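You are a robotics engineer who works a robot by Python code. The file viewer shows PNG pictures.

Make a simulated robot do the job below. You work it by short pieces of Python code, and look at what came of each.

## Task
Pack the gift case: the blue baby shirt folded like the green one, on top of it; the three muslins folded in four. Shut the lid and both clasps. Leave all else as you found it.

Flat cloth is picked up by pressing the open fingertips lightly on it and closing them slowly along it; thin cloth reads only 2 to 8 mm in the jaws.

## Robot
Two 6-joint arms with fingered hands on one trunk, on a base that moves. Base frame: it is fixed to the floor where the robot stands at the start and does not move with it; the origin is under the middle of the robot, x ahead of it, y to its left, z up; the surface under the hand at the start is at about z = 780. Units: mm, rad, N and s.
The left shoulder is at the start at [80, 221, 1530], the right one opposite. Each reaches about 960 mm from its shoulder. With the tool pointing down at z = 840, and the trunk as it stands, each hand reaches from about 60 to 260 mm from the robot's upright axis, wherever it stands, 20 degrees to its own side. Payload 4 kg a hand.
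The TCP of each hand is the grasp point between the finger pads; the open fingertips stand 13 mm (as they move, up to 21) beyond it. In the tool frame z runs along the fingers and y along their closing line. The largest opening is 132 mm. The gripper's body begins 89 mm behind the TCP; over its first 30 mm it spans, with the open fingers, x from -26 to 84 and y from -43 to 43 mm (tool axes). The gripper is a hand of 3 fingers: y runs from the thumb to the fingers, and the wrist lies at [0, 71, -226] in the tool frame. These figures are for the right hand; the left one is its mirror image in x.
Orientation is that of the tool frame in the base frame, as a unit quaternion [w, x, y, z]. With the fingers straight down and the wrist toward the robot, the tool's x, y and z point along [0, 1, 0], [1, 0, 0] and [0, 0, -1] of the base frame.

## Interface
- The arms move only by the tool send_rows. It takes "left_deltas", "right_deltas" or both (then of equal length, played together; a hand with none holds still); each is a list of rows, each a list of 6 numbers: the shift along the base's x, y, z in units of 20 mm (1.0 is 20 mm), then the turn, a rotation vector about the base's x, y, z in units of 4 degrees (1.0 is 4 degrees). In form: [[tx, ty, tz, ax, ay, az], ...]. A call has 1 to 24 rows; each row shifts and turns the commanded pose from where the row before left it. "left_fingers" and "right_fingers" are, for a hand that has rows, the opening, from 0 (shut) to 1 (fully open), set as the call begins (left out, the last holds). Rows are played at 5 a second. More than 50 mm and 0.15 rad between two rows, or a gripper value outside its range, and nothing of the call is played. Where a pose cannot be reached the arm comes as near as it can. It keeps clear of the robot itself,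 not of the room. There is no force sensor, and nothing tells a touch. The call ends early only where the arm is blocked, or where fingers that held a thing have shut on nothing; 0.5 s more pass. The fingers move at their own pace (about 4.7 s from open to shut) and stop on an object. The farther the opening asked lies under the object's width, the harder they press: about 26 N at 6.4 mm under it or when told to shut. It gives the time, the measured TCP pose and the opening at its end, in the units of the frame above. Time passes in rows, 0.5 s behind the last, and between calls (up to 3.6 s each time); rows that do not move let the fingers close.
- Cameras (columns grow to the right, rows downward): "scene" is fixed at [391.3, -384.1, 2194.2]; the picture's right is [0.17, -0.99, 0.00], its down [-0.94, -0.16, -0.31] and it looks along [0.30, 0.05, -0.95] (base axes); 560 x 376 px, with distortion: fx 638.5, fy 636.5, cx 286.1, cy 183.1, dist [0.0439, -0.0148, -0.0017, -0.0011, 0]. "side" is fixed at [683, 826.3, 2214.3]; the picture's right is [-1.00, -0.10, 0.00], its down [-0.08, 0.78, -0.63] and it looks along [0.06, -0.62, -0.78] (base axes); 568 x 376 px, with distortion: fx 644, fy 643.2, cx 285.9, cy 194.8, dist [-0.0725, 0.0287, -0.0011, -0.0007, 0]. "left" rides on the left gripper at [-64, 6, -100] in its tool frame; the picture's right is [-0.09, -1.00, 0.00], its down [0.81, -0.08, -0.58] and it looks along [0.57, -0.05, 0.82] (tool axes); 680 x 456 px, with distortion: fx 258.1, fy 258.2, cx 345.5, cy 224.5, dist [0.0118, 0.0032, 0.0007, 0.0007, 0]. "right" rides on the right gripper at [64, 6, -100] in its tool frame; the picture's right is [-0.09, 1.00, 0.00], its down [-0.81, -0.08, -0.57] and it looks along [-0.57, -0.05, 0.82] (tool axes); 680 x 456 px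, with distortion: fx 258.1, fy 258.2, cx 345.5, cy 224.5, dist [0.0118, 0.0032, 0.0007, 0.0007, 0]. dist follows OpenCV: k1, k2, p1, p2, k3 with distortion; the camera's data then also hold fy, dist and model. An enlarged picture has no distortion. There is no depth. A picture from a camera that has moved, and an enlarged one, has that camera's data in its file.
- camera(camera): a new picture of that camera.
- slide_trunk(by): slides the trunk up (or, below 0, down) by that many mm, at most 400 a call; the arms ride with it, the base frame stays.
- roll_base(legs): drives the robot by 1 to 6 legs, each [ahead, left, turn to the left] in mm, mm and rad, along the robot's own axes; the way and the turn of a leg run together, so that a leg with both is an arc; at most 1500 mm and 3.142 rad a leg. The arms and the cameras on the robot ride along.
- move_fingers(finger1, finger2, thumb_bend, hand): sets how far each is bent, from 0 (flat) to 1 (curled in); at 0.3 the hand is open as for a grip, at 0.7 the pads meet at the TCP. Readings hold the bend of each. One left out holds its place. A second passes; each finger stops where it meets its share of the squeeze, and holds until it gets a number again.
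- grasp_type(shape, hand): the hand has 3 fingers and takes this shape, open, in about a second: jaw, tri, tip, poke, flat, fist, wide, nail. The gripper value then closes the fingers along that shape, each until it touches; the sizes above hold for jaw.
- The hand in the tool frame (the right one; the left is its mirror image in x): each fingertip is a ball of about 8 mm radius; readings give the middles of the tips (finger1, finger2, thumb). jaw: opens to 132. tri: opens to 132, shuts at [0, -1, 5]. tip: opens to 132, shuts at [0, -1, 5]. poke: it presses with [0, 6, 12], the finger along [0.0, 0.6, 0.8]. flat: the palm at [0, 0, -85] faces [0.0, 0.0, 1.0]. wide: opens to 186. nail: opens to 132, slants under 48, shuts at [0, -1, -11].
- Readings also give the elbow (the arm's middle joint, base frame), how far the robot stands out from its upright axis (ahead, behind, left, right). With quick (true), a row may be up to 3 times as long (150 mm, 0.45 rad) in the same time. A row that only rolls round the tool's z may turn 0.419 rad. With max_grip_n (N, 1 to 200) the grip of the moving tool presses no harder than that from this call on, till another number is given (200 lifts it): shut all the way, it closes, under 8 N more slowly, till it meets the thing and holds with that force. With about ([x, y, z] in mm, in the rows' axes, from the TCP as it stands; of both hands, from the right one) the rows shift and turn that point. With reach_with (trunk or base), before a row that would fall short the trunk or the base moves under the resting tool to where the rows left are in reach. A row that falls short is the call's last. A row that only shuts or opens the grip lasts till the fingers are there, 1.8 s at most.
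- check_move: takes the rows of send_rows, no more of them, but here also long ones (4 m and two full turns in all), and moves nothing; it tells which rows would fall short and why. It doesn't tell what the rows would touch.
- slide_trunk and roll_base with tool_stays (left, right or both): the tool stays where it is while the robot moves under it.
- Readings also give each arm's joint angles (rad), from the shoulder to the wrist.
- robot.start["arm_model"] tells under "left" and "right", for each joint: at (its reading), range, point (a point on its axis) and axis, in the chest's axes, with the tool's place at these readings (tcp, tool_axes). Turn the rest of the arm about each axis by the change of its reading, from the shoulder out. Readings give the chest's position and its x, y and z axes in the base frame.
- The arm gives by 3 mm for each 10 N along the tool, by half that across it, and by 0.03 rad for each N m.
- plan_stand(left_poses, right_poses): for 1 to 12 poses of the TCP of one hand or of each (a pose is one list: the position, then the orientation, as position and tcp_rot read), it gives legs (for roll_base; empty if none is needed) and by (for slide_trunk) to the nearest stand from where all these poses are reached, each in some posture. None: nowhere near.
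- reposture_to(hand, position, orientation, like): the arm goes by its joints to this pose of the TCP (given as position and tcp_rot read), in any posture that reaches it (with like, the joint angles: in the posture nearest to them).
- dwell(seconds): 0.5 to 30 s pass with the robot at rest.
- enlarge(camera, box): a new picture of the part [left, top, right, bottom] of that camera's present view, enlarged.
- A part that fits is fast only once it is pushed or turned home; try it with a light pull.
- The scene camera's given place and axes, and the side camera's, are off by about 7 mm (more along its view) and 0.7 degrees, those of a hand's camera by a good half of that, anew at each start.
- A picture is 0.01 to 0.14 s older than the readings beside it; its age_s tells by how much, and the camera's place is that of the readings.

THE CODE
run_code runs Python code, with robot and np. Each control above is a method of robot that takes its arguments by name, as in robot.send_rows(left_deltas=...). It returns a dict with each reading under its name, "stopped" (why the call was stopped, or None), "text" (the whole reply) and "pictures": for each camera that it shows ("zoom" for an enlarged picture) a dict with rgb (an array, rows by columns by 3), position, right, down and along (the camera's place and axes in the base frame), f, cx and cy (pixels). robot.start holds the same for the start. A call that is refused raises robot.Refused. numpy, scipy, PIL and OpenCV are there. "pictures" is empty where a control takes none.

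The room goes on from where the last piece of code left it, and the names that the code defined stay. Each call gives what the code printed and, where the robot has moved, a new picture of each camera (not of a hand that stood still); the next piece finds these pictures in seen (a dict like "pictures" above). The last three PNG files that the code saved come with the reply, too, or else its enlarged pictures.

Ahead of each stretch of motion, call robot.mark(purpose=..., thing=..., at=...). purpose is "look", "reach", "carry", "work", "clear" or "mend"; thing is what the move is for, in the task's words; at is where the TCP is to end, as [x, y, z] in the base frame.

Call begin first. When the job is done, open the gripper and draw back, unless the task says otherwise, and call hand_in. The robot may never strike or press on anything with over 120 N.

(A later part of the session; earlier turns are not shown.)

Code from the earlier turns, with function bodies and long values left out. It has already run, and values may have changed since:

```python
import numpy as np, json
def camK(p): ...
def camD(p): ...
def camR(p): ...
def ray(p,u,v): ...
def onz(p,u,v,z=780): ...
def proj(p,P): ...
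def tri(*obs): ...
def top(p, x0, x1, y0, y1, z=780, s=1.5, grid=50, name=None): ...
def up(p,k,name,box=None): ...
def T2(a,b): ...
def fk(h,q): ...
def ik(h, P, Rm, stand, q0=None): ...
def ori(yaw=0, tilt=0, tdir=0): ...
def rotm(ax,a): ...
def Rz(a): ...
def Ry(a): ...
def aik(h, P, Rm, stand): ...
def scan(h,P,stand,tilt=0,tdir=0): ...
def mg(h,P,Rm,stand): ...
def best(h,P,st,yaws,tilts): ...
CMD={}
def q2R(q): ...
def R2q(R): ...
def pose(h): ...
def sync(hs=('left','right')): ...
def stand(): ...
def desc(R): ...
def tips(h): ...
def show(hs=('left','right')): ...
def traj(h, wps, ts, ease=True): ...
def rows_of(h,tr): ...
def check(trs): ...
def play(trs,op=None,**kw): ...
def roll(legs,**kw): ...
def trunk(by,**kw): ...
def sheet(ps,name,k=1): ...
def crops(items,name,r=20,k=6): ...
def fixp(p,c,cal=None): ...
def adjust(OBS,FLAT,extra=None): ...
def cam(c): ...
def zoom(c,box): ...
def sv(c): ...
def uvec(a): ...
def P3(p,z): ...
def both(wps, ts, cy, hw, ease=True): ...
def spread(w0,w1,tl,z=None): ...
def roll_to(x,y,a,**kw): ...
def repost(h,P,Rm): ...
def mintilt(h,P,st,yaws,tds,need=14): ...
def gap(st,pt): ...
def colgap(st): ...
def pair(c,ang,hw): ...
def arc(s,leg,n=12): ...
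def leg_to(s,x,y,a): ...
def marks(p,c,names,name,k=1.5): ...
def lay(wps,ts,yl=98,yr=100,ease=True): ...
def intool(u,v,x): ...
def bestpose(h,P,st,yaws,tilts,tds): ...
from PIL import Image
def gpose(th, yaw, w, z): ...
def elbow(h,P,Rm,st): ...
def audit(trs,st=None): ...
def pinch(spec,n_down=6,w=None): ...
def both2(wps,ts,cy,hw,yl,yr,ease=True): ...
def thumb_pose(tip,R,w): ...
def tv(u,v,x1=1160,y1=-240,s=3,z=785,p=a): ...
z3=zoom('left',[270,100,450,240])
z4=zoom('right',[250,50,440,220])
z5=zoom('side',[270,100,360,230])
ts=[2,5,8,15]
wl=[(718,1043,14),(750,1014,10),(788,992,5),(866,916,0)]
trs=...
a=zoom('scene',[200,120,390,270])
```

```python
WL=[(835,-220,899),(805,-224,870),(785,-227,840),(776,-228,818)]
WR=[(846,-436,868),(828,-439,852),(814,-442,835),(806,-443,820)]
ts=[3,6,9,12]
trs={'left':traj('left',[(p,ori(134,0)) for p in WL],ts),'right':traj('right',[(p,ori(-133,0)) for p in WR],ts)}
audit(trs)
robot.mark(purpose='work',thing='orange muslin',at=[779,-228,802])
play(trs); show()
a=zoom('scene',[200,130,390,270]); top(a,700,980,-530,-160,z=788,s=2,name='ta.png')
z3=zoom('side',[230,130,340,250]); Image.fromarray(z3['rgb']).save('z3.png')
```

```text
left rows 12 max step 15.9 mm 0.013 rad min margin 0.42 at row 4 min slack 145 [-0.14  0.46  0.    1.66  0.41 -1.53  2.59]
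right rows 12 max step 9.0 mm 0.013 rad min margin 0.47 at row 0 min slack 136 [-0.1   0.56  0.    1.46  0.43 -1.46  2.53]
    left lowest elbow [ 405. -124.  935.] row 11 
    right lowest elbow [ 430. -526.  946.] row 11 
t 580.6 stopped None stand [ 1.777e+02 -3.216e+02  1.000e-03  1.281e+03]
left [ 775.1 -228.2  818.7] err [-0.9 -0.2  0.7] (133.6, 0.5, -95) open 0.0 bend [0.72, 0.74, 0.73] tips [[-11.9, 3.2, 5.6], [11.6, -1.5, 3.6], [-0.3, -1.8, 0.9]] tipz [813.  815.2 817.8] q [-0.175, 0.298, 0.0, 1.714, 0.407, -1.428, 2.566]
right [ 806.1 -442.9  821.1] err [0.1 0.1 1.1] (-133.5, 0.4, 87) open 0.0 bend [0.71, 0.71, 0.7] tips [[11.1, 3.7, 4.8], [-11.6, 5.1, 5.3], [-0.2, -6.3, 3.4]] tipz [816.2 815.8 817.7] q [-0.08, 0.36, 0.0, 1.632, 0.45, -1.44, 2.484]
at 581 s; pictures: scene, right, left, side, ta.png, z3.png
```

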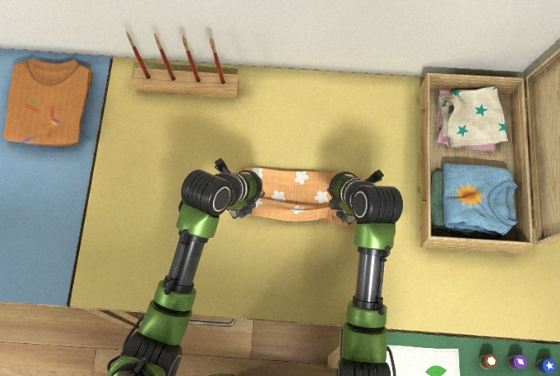

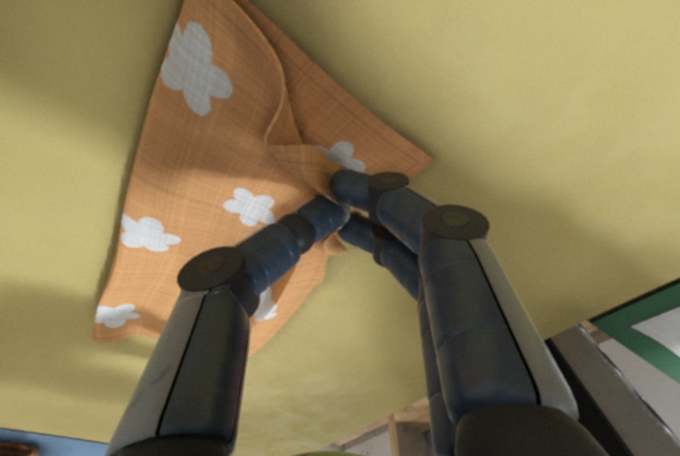

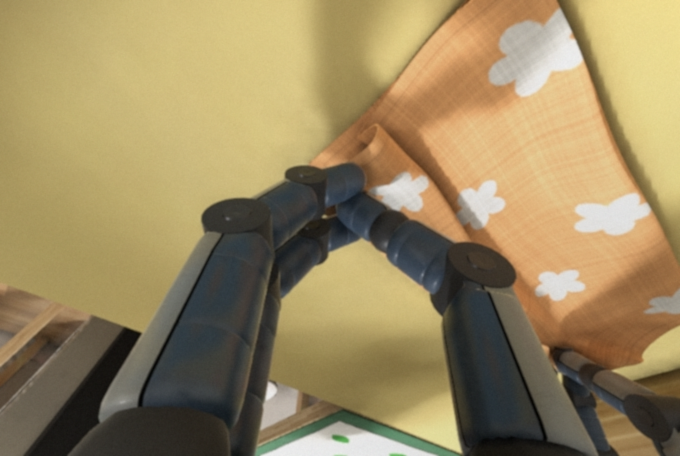

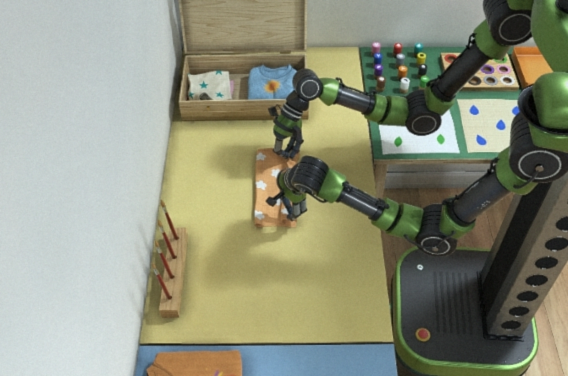

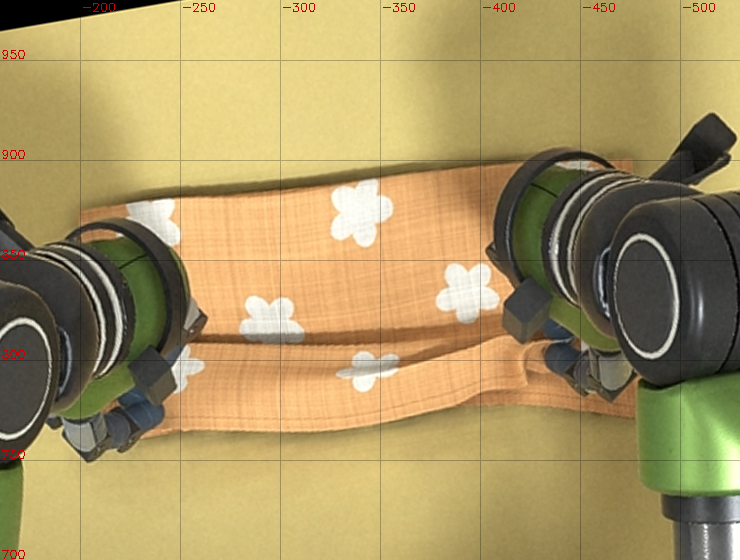

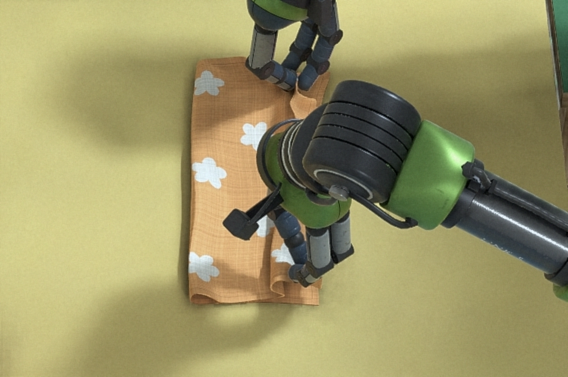

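```python
robot.mark(purpose='mend',thing='orange muslin',at=[779,-228,808])
WL=[(805,-224,868),(850,-220,893),(888,-218,893),(856,-220,866),(822,-224,845),(797,-227,826),(782,-228,812)]
WR=[(830,-439,850),(862,-436,866),(892,-434,865),(866,-436,842),(842,-438,829),(825,-440,819),(815,-441,812)]
ts=[4,8,12,16,19,22,24]
trs={'left':traj('left',[(p,ori(134,0)) for p in WL],ts),'right':traj('right',[(p,ori(-133,0)) for p in WR],ts)}
audit(trs)
play(trs); show()
a=zoom('scene',[200,130,390,270]); top(a,700,980,-530,-160,z=788,s=2,name='ta.png')
z3=zoom('side',[230,130,340,250]); Image.fromarray(z3['rgb']).save('z3.png')
```

```text
left rows 24 max step 16.4 mm 0.000 rad min margin 0.42 at row 3 min slack 115 [-0.15  0.41  0.    1.68  0.41 -1.51  2.58]
right rows 24 max step 11.8 mm 0.000 rad min margin 0.51 at row 4 min slack 103 [-0.1   0.47  0.    1.54  0.44 -1.46  2.5 ]
    left lowest elbow [ 408. -125.  936.] row 23 
    right lowest elbow [ 434. -525.  948.] row 0 
t 586.1 stopped None stand [ 1.777e+02 -3.216e+02  1.000e-03  1.281e+03]
left [ 781.4 -228.2  812.4] err [-0.6 -0.2  0.4] (134.0, 0.5, -54) open 0.0 bend [0.72, 0.74, 0.73] tips [[-11.9, 3.2, 5.6], [11.6, -1.5, 3.6], [-0.3, -1.8, 0.9]] tipz [806.8 808.8 811.5] q [-0.173, 0.304, 0.0, 1.684, 0.401, -1.4, 2.56]
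right [ 814.2 -440.7  813.3] err [-0.8  0.3  1.3] (-133.5, 0.4, 87) open 0.0 bend [0.71, 0.71, 0.7] tips [[11.1, 3.7, 4.8], [-11.6, 5.1, 5.3], [-0.2, -6.3, 3.4]] tipz [808.4 808.  809.9] q [-0.082, 0.375, 0.0, 1.585, 0.45, -1.41, 2.473]
at 586 s; pictures: scene, right, left, side, ta.png, z3.png
```

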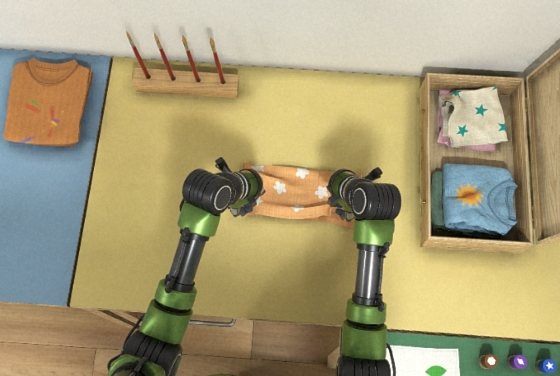

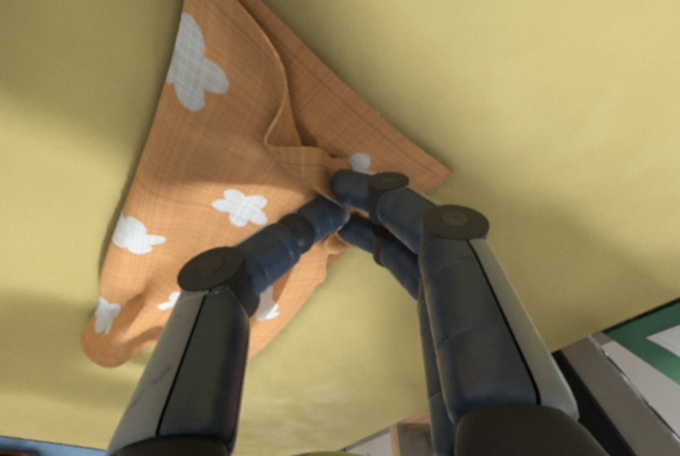

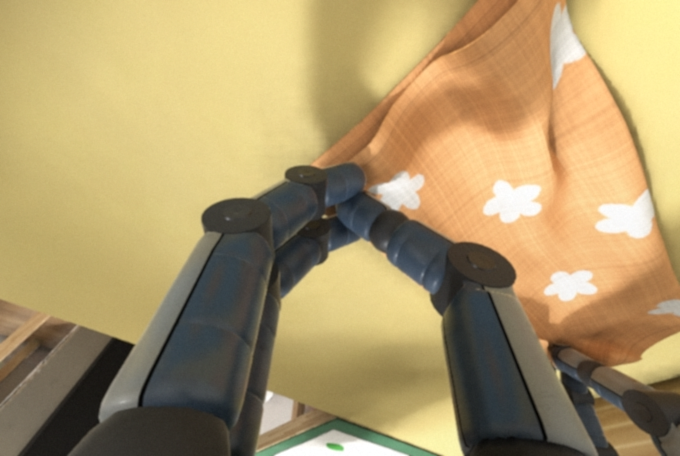

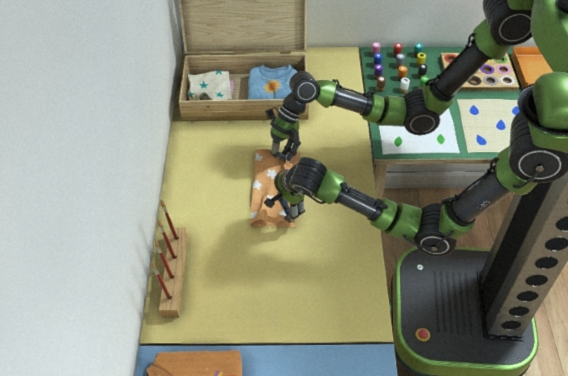

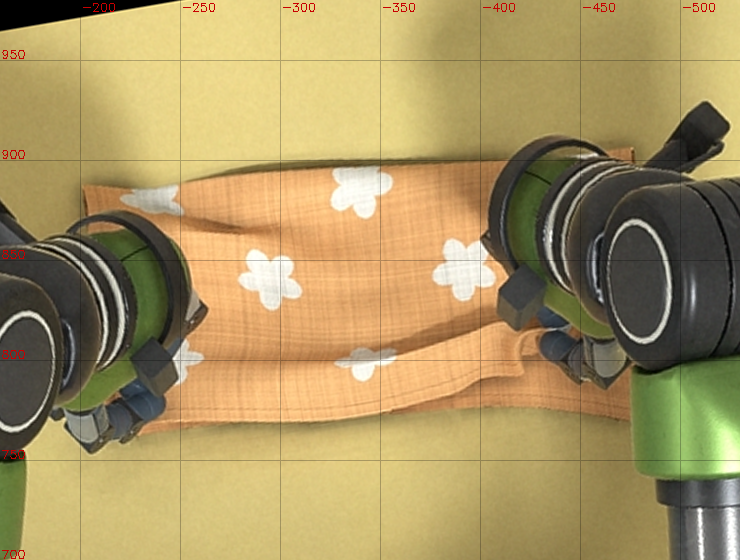

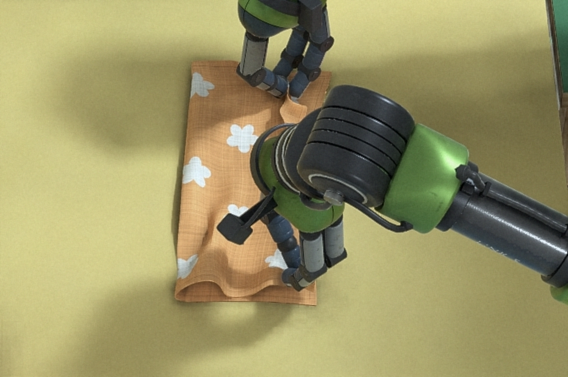

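```python
z1=zoom('side',[268,135,312,175]); z2=zoom('right',[250,110,460,280]); z3=zoom('scene',[315,190,365,235])
```

```text
at 586 s; pictures: 813_zoom.png, 814_zoom.png, 815_zoom.png
```

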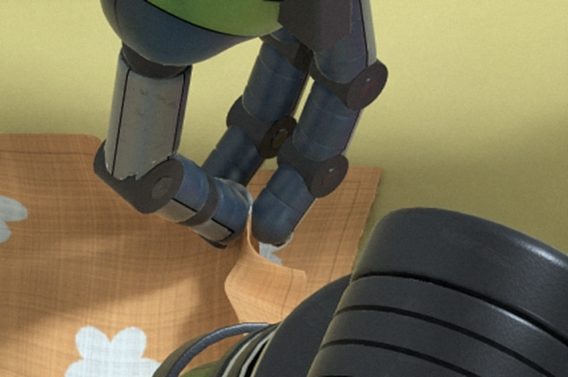

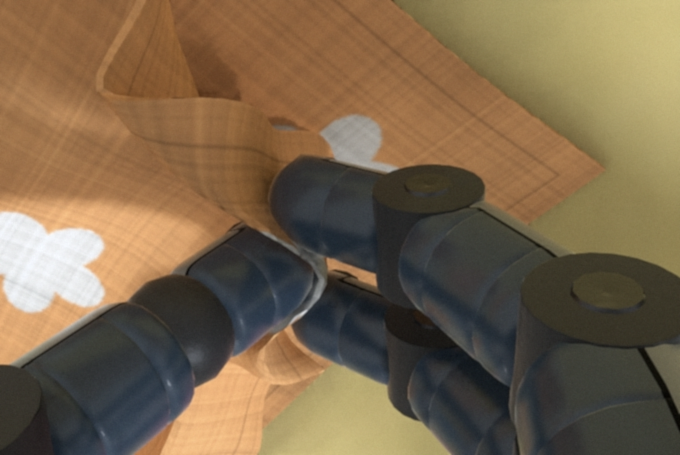

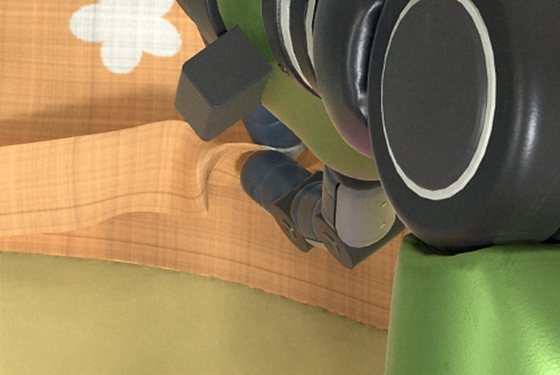

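```python
robot.mark(purpose='work',thing='orange muslin',at=[812,-444,801])
WL=[(773,-234,812),(775,-231,805),(776,-228,801)]
WR=[(803,-451,815),(808,-447,806),(813,-443,800)]
ts=[3,5,7]
trs={'left':traj('left',[(p,None) for p in WL],ts,ease=False),'right':traj('right',[(p,None) for p in WR],ts,ease=False)}
play(trs); show()
z1=zoom('side',[268,135,312,175]); z2=zoom('right',[250,110,460,280]); z3=zoom('scene',[225,160,375,240])
```

```text
t 588.0 stopped None stand [ 1.777e+02 -3.216e+02  1.000e-03  1.281e+03]
left [ 775.2 -228.7  802.4] err [-0.8 -0.7  1.4] (134.0, 0.5, -54) open 0.0 bend [0.72, 0.74, 0.73] tips [[-11.9, 3.2, 5.6], [11.6, -1.5, 3.6], [-0.3, -1.8, 0.9]] tipz [796.8 798.8 801.5] q [-0.176, 0.281, 0.0, 1.688, 0.401, -1.381, 2.555]
right [ 812.8 -442.8  801.2] err [-0.2  0.2  1.2] (-133.5, 0.3, 95) open 0.0 bend [0.71, 0.71, 0.7] tips [[11.1, 3.7, 4.8], [-11.6, 5.1, 5.3], [-0.2, -6.3, 3.4]] tipz [796.4 795.9 797.8] q [-0.079, 0.363, 0.0, 1.566, 0.454, -1.384, 2.456]
at 588 s; pictures: scene, right, left, side, 817_zoom.png, 818_zoom.png, 819_zoom.png
```

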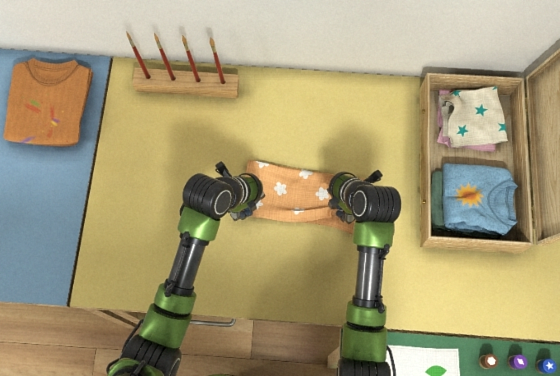

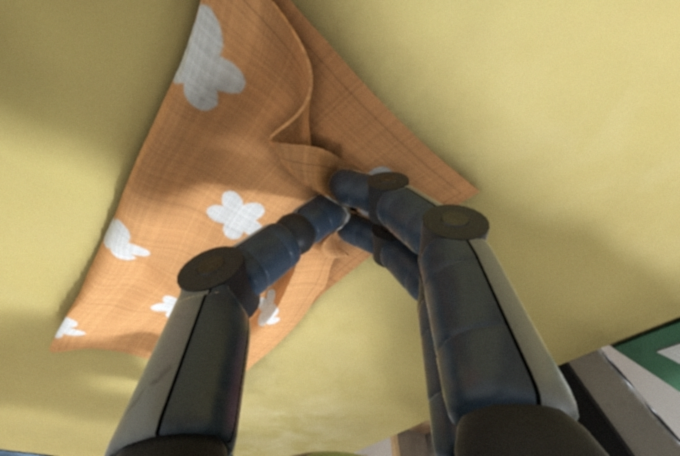

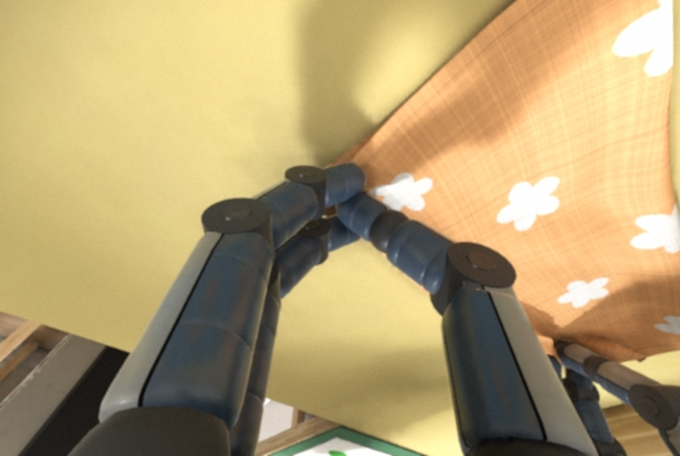

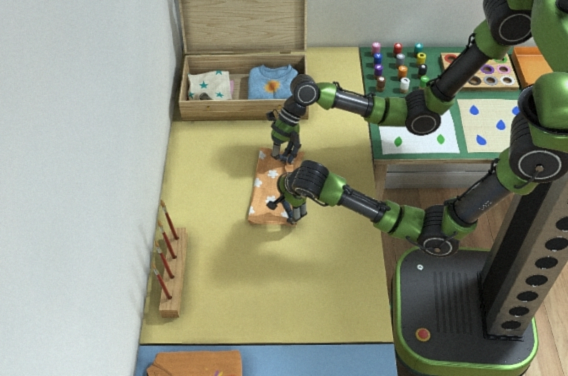

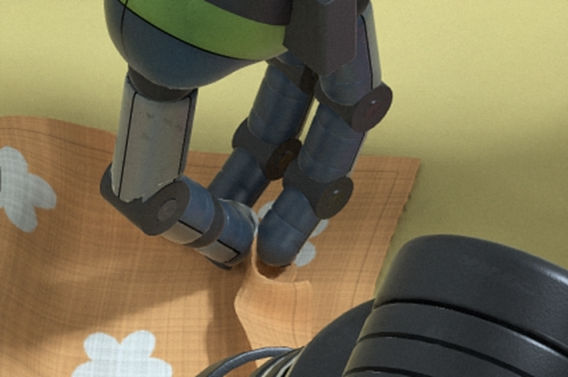

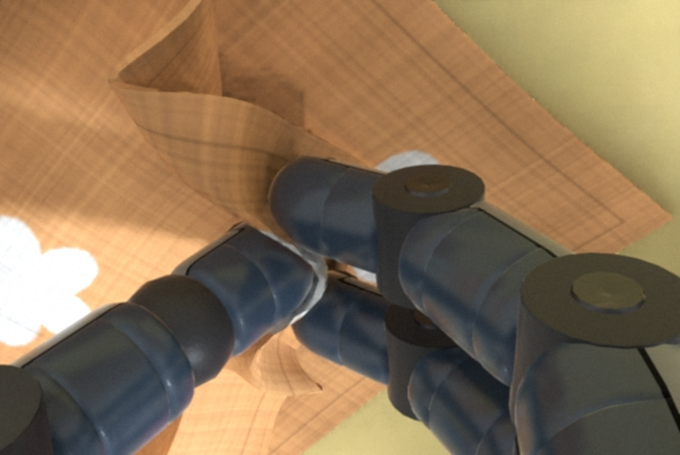

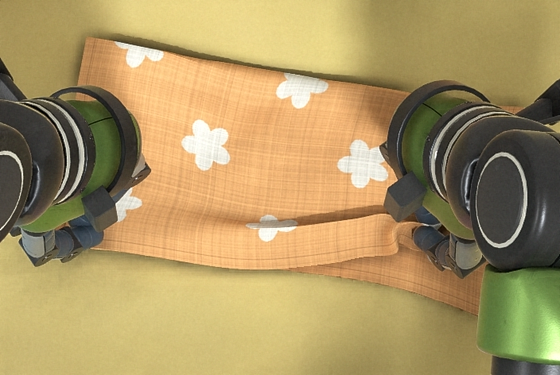

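```python
robot.mark(purpose='mend',thing='orange muslin',at=[822,-440,832])
trs={'right':traj('right',[((824,-439,833),ori(-133,24,-140))],[8])}
audit(trs); c=check(trs)
if 'every row is in reach' in c['text']:
    play(trs); show(['right'])
    z1=zoom('side',[262,130,312,175]); z2=zoom('right',[250,110,460,280]); z3=zoom('scene',[305,180,365,235])
```

```text
right rows 8 max step 5.0 mm 0.060 rad min margin 0.37 at row 7 min slack 81 [-0.19  0.67  0.    1.17  0.2  -1.63  2.56]
    right lowest elbow [ 438. -524.  950.] row 0 
every row is in reach
right fingertips at the last pose, as now bent (base frame): [[829.0, -451.0, 830.0], [811.0, -435.0, 832.0], [827.0, -436.0, 828.0]]
t 590.0 stopped None stand [ 1.777e+02 -3.216e+02  1.000e-03  1.281e+03]
right [ 823.9 -438.   834.3] err [-0.1  1.   1.3] (-133.4, 23.6, -141) open 0.0 bend [0.72, 0.71, 0.7] tips [[11.1, 3.7, 4.8], [-11.6, 5.1, 5.3], [-0.2, -6.3, 3.4]] tipz [830.8 832.1 828.7] q [-0.178, 0.653, 0.0, 1.22, 0.206, -1.658, 2.571]
at 590 s; pictures: scene, right, side, 823_zoom.png, 824_zoom.png, 825_zoom.png
```

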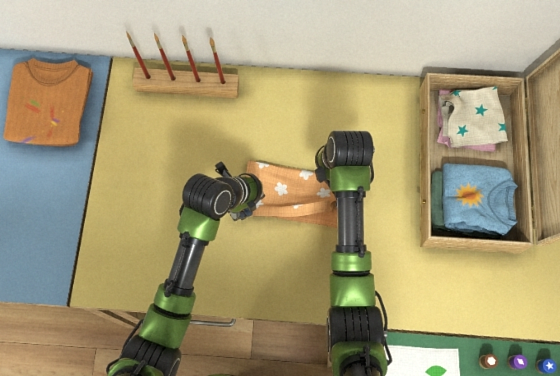

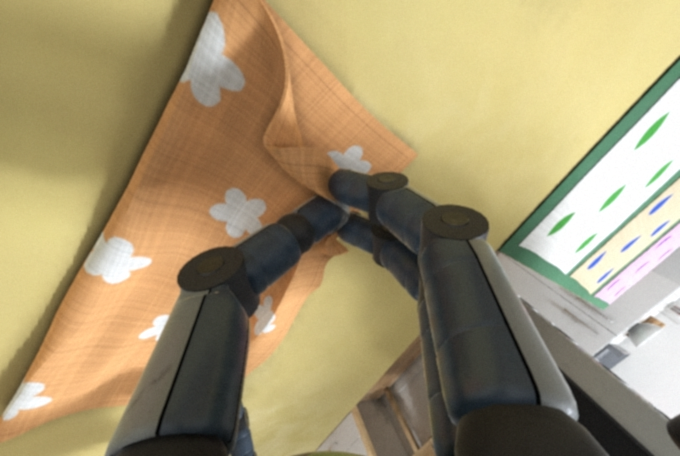

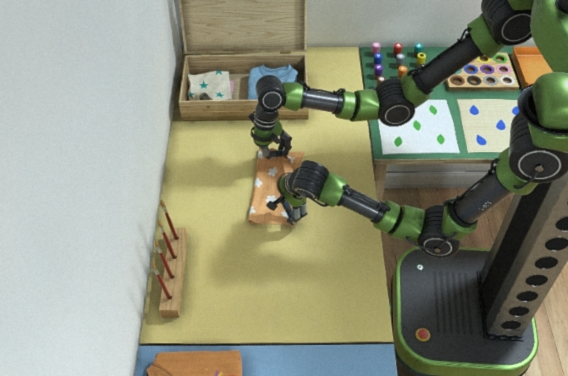

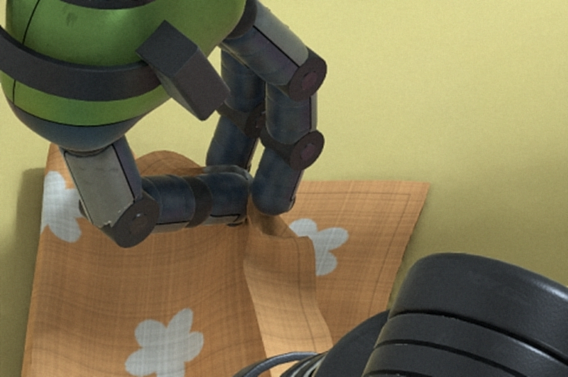

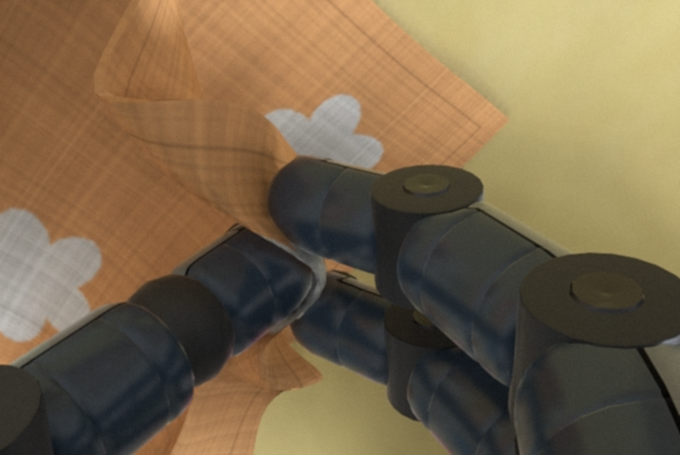

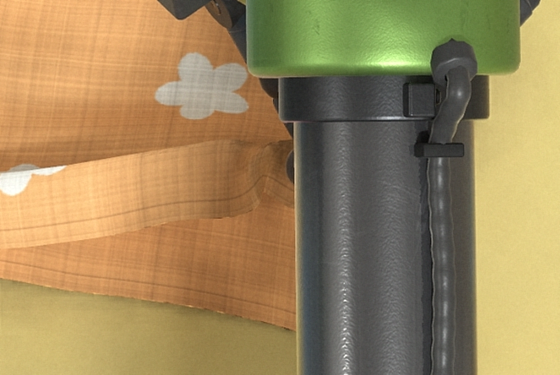

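```python
l=cam('left'); P=pose('right')[0]; uv=proj(l,P[None])[0]; print(uv)
z1=zoom('left',[uv[0]-80,uv[1]-55,uv[0]+80,min(456,uv[1]+55)]); z2=zoom('right',[300,160,400,260]); z3=zoom('side',[262,145,296,170])
```

```text
[629.231885   410.57055813]
Traceback (most recent call last):
  File "code227", line 2, in <module>
    z1=zoom('left',[uv[0]-80,uv[1]-55,uv[0]+80,min(456,uv[1]+55)]); z2=zoom('right',[300,160,400,260]); z3=zoom('side',[262,145,296,170])
  File "code19", line 5, in zoom
    return fixp(robot.enlarge(camera=c,box=box)['pictures']['zoom'],c)
                ~~~~~~~~~~~~~^^^^^^^^^^^^^^^^^^
Refused: 709.2318850000149 is not a number from 0 to 680
at 590 s; pictures: none, as the robot has not moved
```

```python
z1=zoom('left',[520,345,680,456]); z2=zoom('right',[300,160,400,260]); z3=zoom('side',[262,145,296,170])
```

```text
at 590 s; pictures: 828_zoom.png, 829_zoom.png, 830_zoom.png
```

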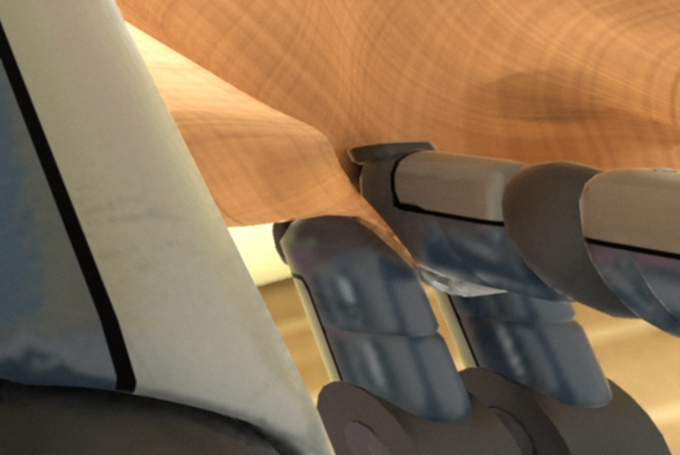

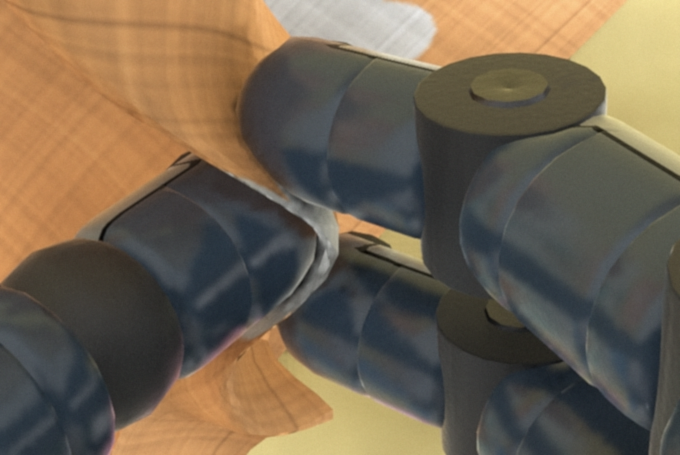

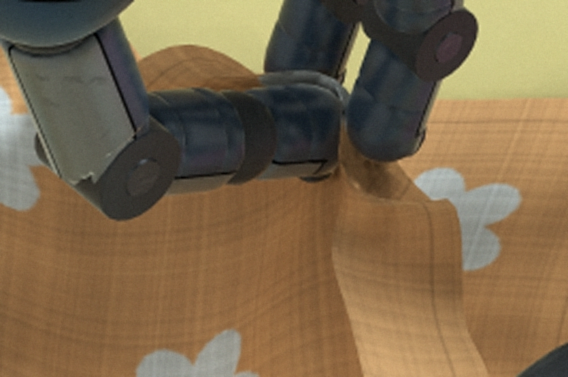

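```python
trs={'right':traj('right',[((811,-446,823),ori(-133,18,-140))],[3])}
play(trs)
robot.mark(purpose='clear',thing='orange muslin',at=[790,-465,890])
pl=CMD['left'][0]; pr=CMD['right'][0]
trs={'left':traj('left',[(pl+[-1,2,0],None),(pl+[-1,3,1],None)],[3,6],ease=False),'right':traj('right',[(pr+[-2,-2,1],None),(pr+[-3,-3,4],None)],[3,6],ease=False)}
play(trs,op={'left':28,'right':32}); show()
pl=CMD['left'][0]; pr=CMD['right'][0]
trs={'left':traj('left',[(pl+[0,4,22],None),((780,-170,872),None),((810,-70,905),ori(135))],[3,7,13]),
     'right':traj('right',[(pr+[0,-3,20],ori(-131,14,-140)),((795,-470,872),ori(-124,7,-140)),((775,-478,895),ori(-112))],[3,7,13])}
audit(trs); play(trs); show()
a=zoom('scene',[210,130,390,260]); top(a,700,980,-530,-160,z=785,s=2,name='ta.png')
z3=zoom('right',[0,0,420,300]); Image.fromarray(z3['rgb']).save('z3.png')
```

```text
t 592.5 stopped None stand [ 1.777e+02 -3.216e+02  1.000e-03  1.281e+03]
left [ 774.  -225.2  802.1] err [-1.  -0.2  0.1] (134.0, 0.5, -54) open 27.8 bend [0.62, 0.62, 0.62] tips [[-12.6, 22.2, 4.5], [12.7, 20.6, 5.2], [-0.3, -23.4, 4.8]] tipz [797.4 796.7 797.5] q [-0.171, 0.278, 0.0, 1.693, 0.405, -1.384, 2.55]
right [ 808.1 -447.9  828.4] err [0.1 1.1 1.4] (-133.5, 18.1, -140) open 32.0 bend [0.6, 0.6, 0.61] tips [[11.3, 23.5, 5.2], [-11.7, 23.8, 4.7], [0.3, -24.9, 4.0]] tipz [830.3 831.7 816.9] q [-0.148, 0.539, 0.0, 1.4, 0.258, -1.641, 2.552]
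left rows 13 max step 22.4 mm 0.003 rad min margin 0.31 at row 12 min slack 186 [ 0.16  0.47  0.    1.7   0.55 -1.7   2.41]
right rows 13 max step 10.2 mm 0.047 rad min margin 0.19 at row 12 min slack 120 [ 0.    0.42  0.    1.76  0.67 -1.81  2.24]
    left lowest elbow [ 400. -123.  933.] row 0 
    right lowest elbow [ 447. -543.  955.] row 12 
t 596.2 stopped None stand [ 1.777e+02 -3.216e+02  1.000e-03  1.281e+03]
left [809.9 -70.6 905.4] err [-0.1 -0.6  0.4] (135.0, 0.1, -67) open 27.8 bend [0.62, 0.62, 0.62] tips [[-12.6, 22.2, 4.5], [12.7, 20.6, 5.2], [-0.3, -23.4, 4.8]] tipz [900.8 900.2 900.6] q [0.145, 0.469, 0.0, 1.724, 0.552, -1.705, 2.419]
right [ 775.1 -477.2  896.5] err [0.1 0.8 1.5] (-112.4, 0.4, 60) open 32.0 bend [0.6, 0.6, 0.61] tips [[11.3, 23.5, 5.2], [-11.7, 23.8, 4.7], [0.3, -24.9, 4.0]] tipz [891.2 891.6 892.7] q [0.019, 0.412, 0.0, 1.789, 0.672, -1.827, 2.25]
at 596 s; pictures: scene, right, left, side, ta.png, z3.png
```

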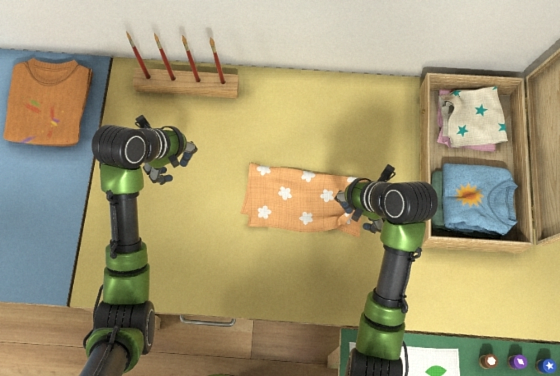

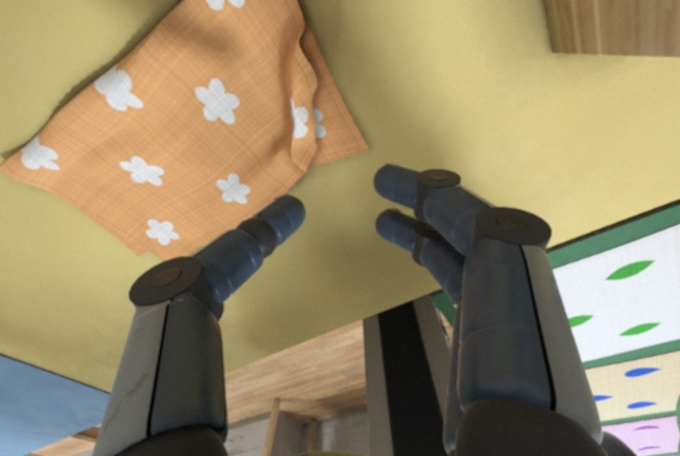

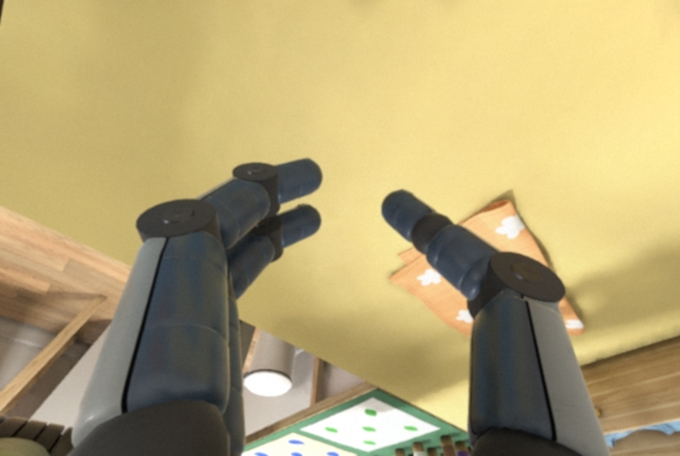

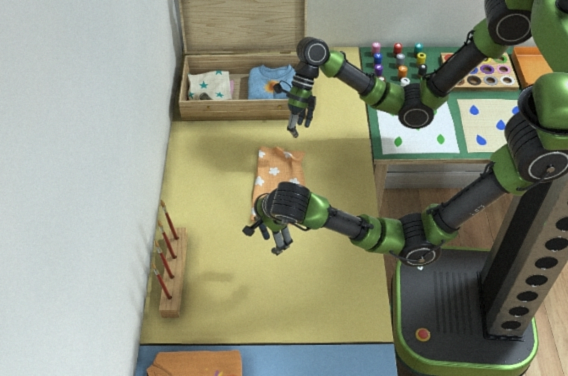

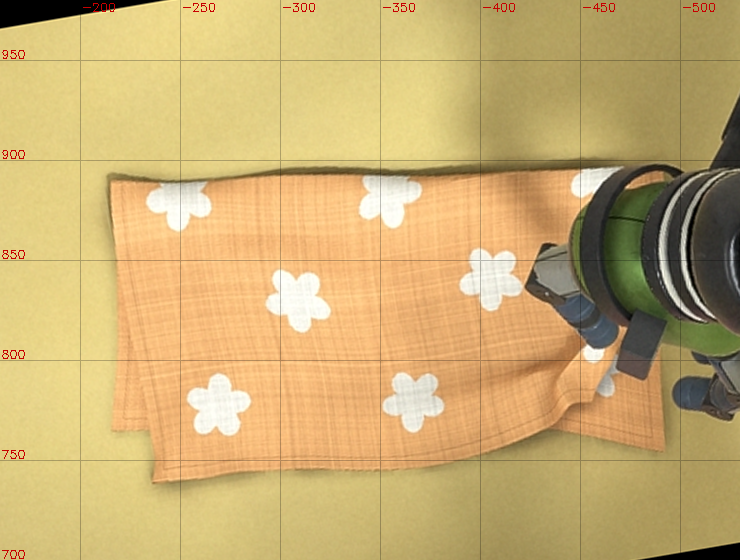

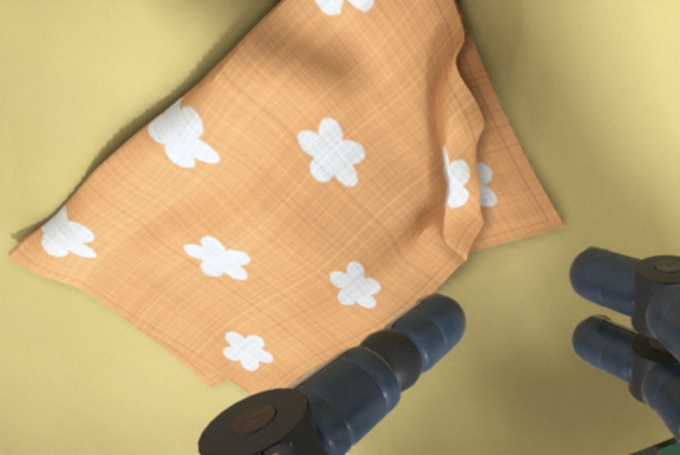

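```python
z1=zoom('scene',[300,185,375,245]); z2=zoom('left',[370,180,600,345]); z3=zoom('right',[240,20,390,200])
r=cam('right')
print(onz(r,368,148,781).round(0), onz(r,315,165,781).round(0), onz(r,305,172,781).round(0),onz(r,275,196,781).round(0))
l=cam('left'); print(onz(l,389,281,781).round(0), onz(l,398,256,781).round(0))
```

```text
[ 759. -493.  781.] [ 767. -445.  781.] [ 766. -434.  781.] [ 759. -396.  781.]
[ 734. -245.  781.] [ 766. -217.  781.]
at 596 s; pictures: 837_zoom.png, 838_zoom.png, 839_zoom.png
```

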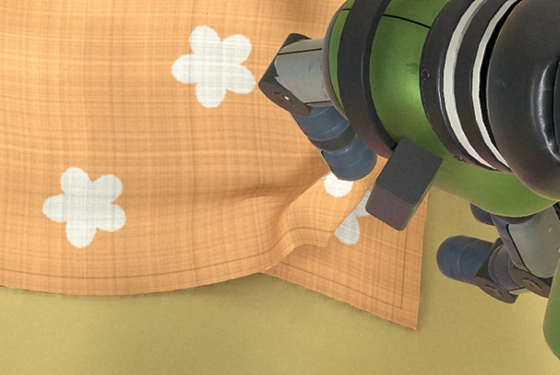

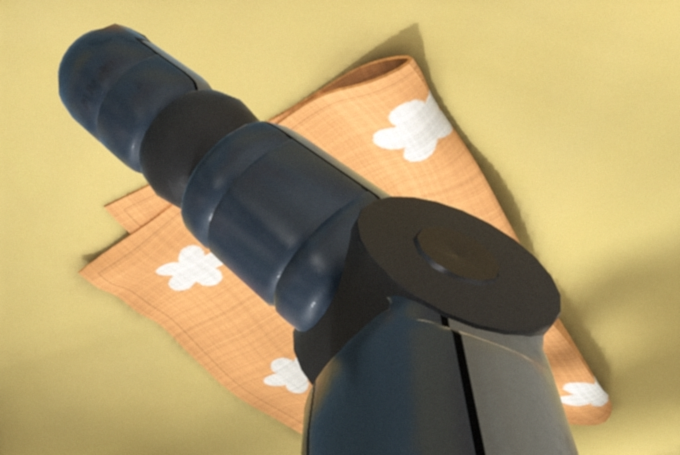

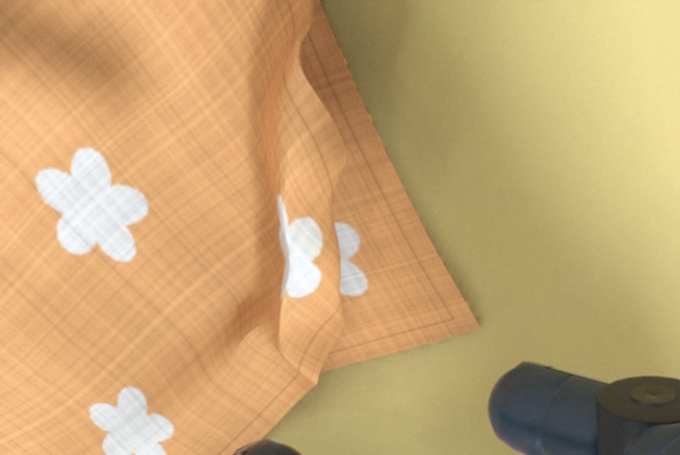

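```python
cL=np.array([737.5,-237.0]); yl=136; yr=-148
gL=gpose(cL-uvec(yl)[:2]*45,yl,30,791.5)
thR=np.array([758.0,-392.0])-uvec(yr)[:2]*41
gR=gpose(thR,yr,24,791.5); print(gL,gR,thR)
robot.mark(purpose='mend',thing='orange muslin',at=gR.round(0).tolist())
trs={'left':traj('left',[((765,-200,865),ori(yl)),(gL+[0,0,26],ori(yl))],[7,12]),'right':traj('right',[((772,-415,862),ori(-138)),(gR+[0,0,26],ori(yr))],[7,12])}
audit(trs); c=check(trs)
if 'every row is in reach' in c['text']:
    play(trs,op={'left':30,'right':24}); show()
    pinch({'left':(gL,ori(yl),-uvec(yl)*10),'right':(gR,ori(yr),-uvec(yr)*9)},n_down=5)
    pl=CMD['left'][0]; pr=CMD['right'][0]
    trs={'left':traj('left',[(pl+[22,4,46],None)],[5]),'right':traj('right',[(pr+[20,4,46],None)],[5])}
    play(trs); show()
    a=zoom('scene',[210,130,390,260]); top(a,700,980,-530,-160,z=785,s=2,name='ta.png')
    z3=zoom('side',[230,130,340,250]); Image.fromarray(z3['rgb']).save('z3.png')
```

```text
[ 752.96580571 -251.93515496  791.5       ] [ 775.38498597 -381.13665508  791.5       ] [ 792.76997194 -370.27331017]
left rows 12 max step 26.1 mm 0.003 rad min margin 0.32 at row 0 min slack 197 [ 0.13  0.46  0.    1.73  0.54 -1.69  2.43]
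right rows 12 max step 13.0 mm 0.071 rad min margin 0.14 at row 11 min slack 191 [-0.26  0.3   0.    1.71  0.19 -1.32  2.87]
    left lowest elbow [ 386. -130.  928.] row 11 
    right lowest elbow [ 400. -504.  934.] row 11 
every row is in reach
left fingertips at the last pose, as now bent (base frame): [[745.0, -229.0, 813.0], [729.0, -246.0, 813.0], [769.0, -268.0, 814.0]]
right fingertips at the last pose, as now bent (base frame): [[762.0, -403.0, 813.0], [749.0, -383.0, 813.0], [797.0, -367.0, 815.0]]
t 599.0 stopped None stand [ 1.777e+02 -3.216e+02  1.000e-03  1.281e+03]
left [ 752.2 -252.8  818.1] err [-0.8 -0.9  0.6] (136.0, 0.4, -85) open 29.8 bend [0.61, 0.61, 0.61] tips [[-11.1, 22.7, 4.5], [12.4, 22.5, 4.9], [0.6, -24.1, 4.2]] tipz [813.4 813.1 814. ] q [-0.243, 0.25, 0.0, 1.782, 0.34, -1.408, 2.665]
right [ 776.1 -380.5  819.1] err [0.7 0.6 1.6] (-148.0, 0.5, 47) open 23.7 bend [0.62, 0.63, 0.63] tips [[11.3, 19.9, 5.9], [-11.7, 19.2, 5.0], [0.1, -20.0, 3.6]] tipz [813.  814.  815.7] q [-0.251, 0.284, 0.0, 1.733, 0.201, -1.337, 2.864]
left rows 5 max step 7.3 mm 0.000 rad min margin 0.35 at row 0 min slack 195 [-0.23  0.25  0.    1.76  0.34 -1.39  2.65]
right rows 5 max step 7.3 mm 0.000 rad min margin 0.14 at row 0 min slack 179 [-0.26  0.29  0.    1.7   0.19 -1.31  2.86]
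    left lowest elbow [ 379. -128.  925.] row 4 
    right lowest elbow [ 394. -505.  931.] row 4 
t 600.3 stopped None stand [ 1.7770e+02 -3.2160e+02  1.0000e-03  1.2812e+03]
left [ 752.8 -253.3  795.4] err [-0.2 -1.4  3.9] (136.0, 0.7, -49) open 30.7 bend [0.61, 0.61, 0.61] tips [[-11.1, 22.7, 4.5], [12.4, 22.5, 4.9], [-0.5, -23.1, 4.0]] tipz [790.6 790.2 791.7] q [-0.241, 0.23, 0.0, 1.735, 0.347, -1.34, 2.641]
right [ 775.2 -380.1  795.7] err [-0.2  1.   4.2] (-148.0, 0.7, 30) open 24.0 bend [0.63, 0.63, 0.63] tips [[11.9, 20.2, 4.6], [-11.7, 19.2, 5.0], [0.1, -20.0, 3.6]] tipz [790.9 790.5 792.3] q [-0.253, 0.265, 0.0, 1.688, 0.202, -1.271, 2.85]
t 602.5 stopped None stand [ 1.777e+02 -3.216e+02  1.000e-03  1.281e+03]
left [ 760.4 -260.9  794.8] err [ 0.2 -2.   3.3] (136.0, 0.7, -67) open 0.0 bend [0.73, 0.73, 0.68] tips [[-12.1, 0.4, 5.9], [12.2, 1.1, 3.5], [-0.8, -9.7, 2.6]] tipz [788.8 791.3 792.3] q [-0.253, 0.255, 0.0, 1.7, 0.342, -1.33, 2.649]
right [ 783.2 -374.6  795.6] err [0.2 1.8 4.1] (-147.9, 0.6, 39) open 0.0 bend [0.71, 0.71, 0.7] tips [[12.1, 3.7, 4.2], [-11.4, 5.5, 4.9], [0.7, -8.4, 4.3]] tipz [791.3 790.7 791.4] q [-0.258, 0.288, 0.0, 1.656, 0.202, -1.262, 2.852]
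t 604.2 stopped None stand [ 1.777e+02 -3.216e+02  1.000e-03  1.281e+03]
left [ 781.9 -256.1  838.4] err [-0.3 -1.2  0.9] (136.0, 0.4, -85) open 0.0 bend [0.73, 0.73, 0.68] tips [[-11.4, 0.0, 4.5], [12.2, 1.1, 3.5], [0.7, -9.4, 1.4]] tipz [833.9 834.9 837. ] q [-0.236, 0.34, 0.0, 1.712, 0.344, -1.431, 2.667]
right [ 803.4 -371.6  839.2] err [0.4 0.8 1.7] (-148.0, 0.5, 47) open 0.0 bend [0.71, 0.71, 0.71] tips [[12.1, 3.7, 4.2], [-11.4, 5.5, 4.9], [0.7, -8.4, 4.3]] tipz [834.9 834.3 835. ] q [-0.255, 0.374, 0.0, 1.663, 0.197, -1.356, 2.869]
at 604 s; pictures: scene, right, left, side, ta.png, z3.png
```

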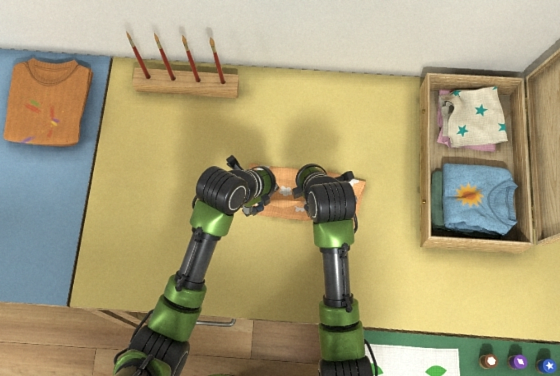

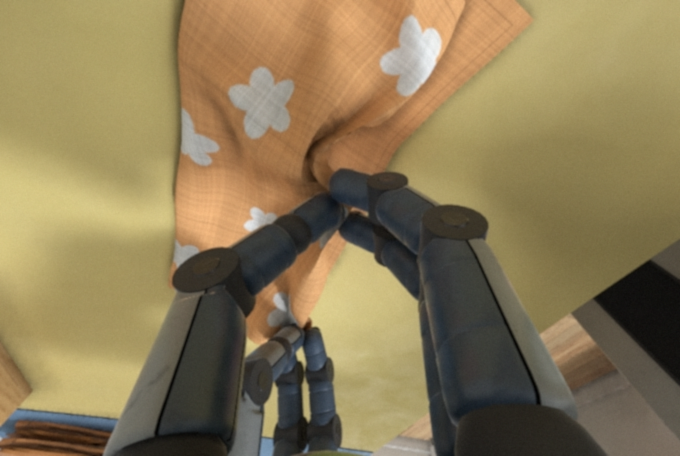

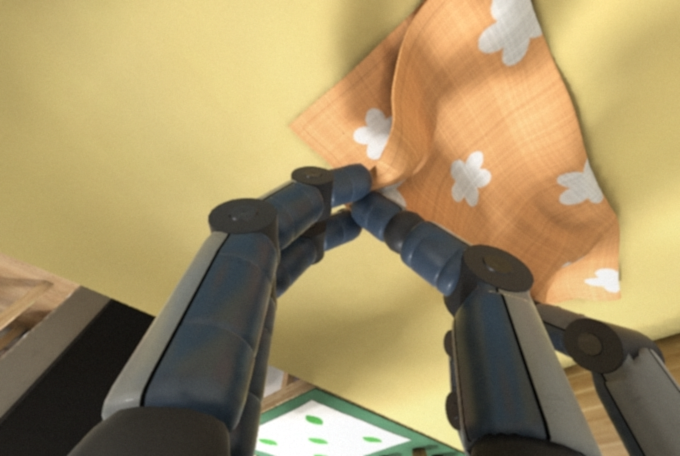

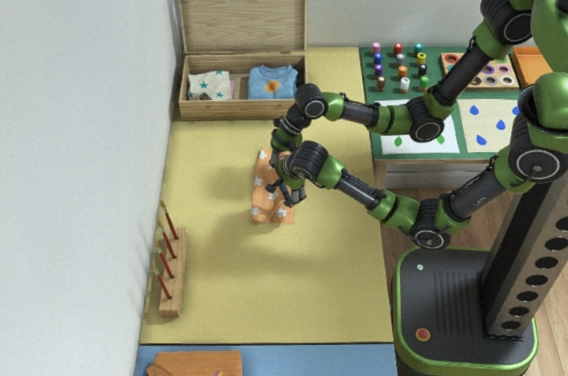

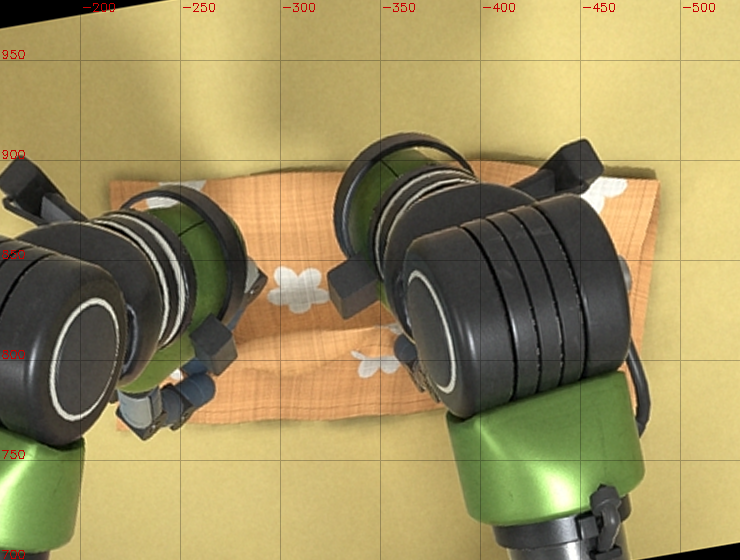

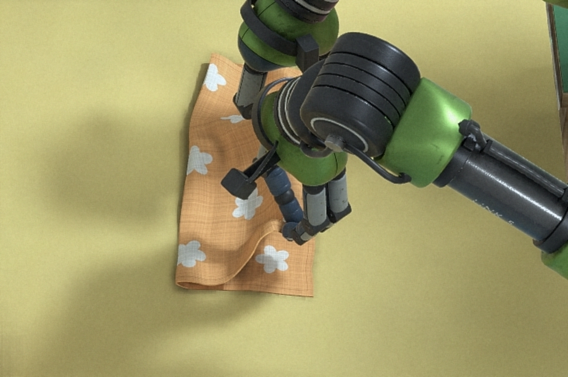

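```python
trs={'left':traj('left',[((822,-247,872),None),((858,-241,890),None)],[4,8]),'right':traj('right',[((838,-367,868),ori(-145)),((868,-364,886),ori(-142))],[4,8])}
audit(trs); play(trs); show()
a=zoom('scene',[210,120,390,260]); top(a,700,980,-530,-160,z=785,s=2,name='ta.png')
z3=zoom('side',[220,120,340,250]); Image.fromarray(z3['rgb']).save('z3.png')
```

```text
left rows 8 max step 16.2 mm 0.000 rad min margin 0.35 at row 0 min slack 141 [-0.22  0.36  0.    1.69  0.35 -1.43  2.65]
right rows 8 max step 14.2 mm 0.015 rad min margin 0.14 at row 0 min slack 127 [-0.26  0.4   0.    1.62  0.2  -1.35  2.86]
    left lowest elbow [ 424. -136.  945.] row 0 
    right lowest elbow [ 436. -494.  952.] row 0 
t 606.2 stopped None stand [ 1.777e+02 -3.216e+02  1.000e-03  1.281e+03]
left [ 858.  -242.2  891. ] err [ 0.  -1.2  1. ] (136.1, 0.4, -85) open 0.0 bend [0.73, 0.73, 0.68] tips [[-11.4, 0.0, 4.5], [12.2, 1.1, 3.5], [0.7, -9.4, 1.4]] tipz [886.5 887.5 889.6] q [-0.18, 0.572, 0.0, 1.503, 0.375, -1.468, 2.627]
right [ 868.9 -363.1  887.7] err [0.9 0.9 1.7] (-142.2, 0.4, 45) open 0.0 bend [0.71, 0.71, 0.71] tips [[12.1, 3.7, 4.2], [-11.4, 5.5, 4.9], [0.7, -8.4, 4.3]] tipz [883.5 882.8 883.5] q [-0.227, 0.593, 0.0, 1.456, 0.278, -1.393, 2.759]
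at 606 s; pictures: scene, right, left, side, ta.png, z3.png
```

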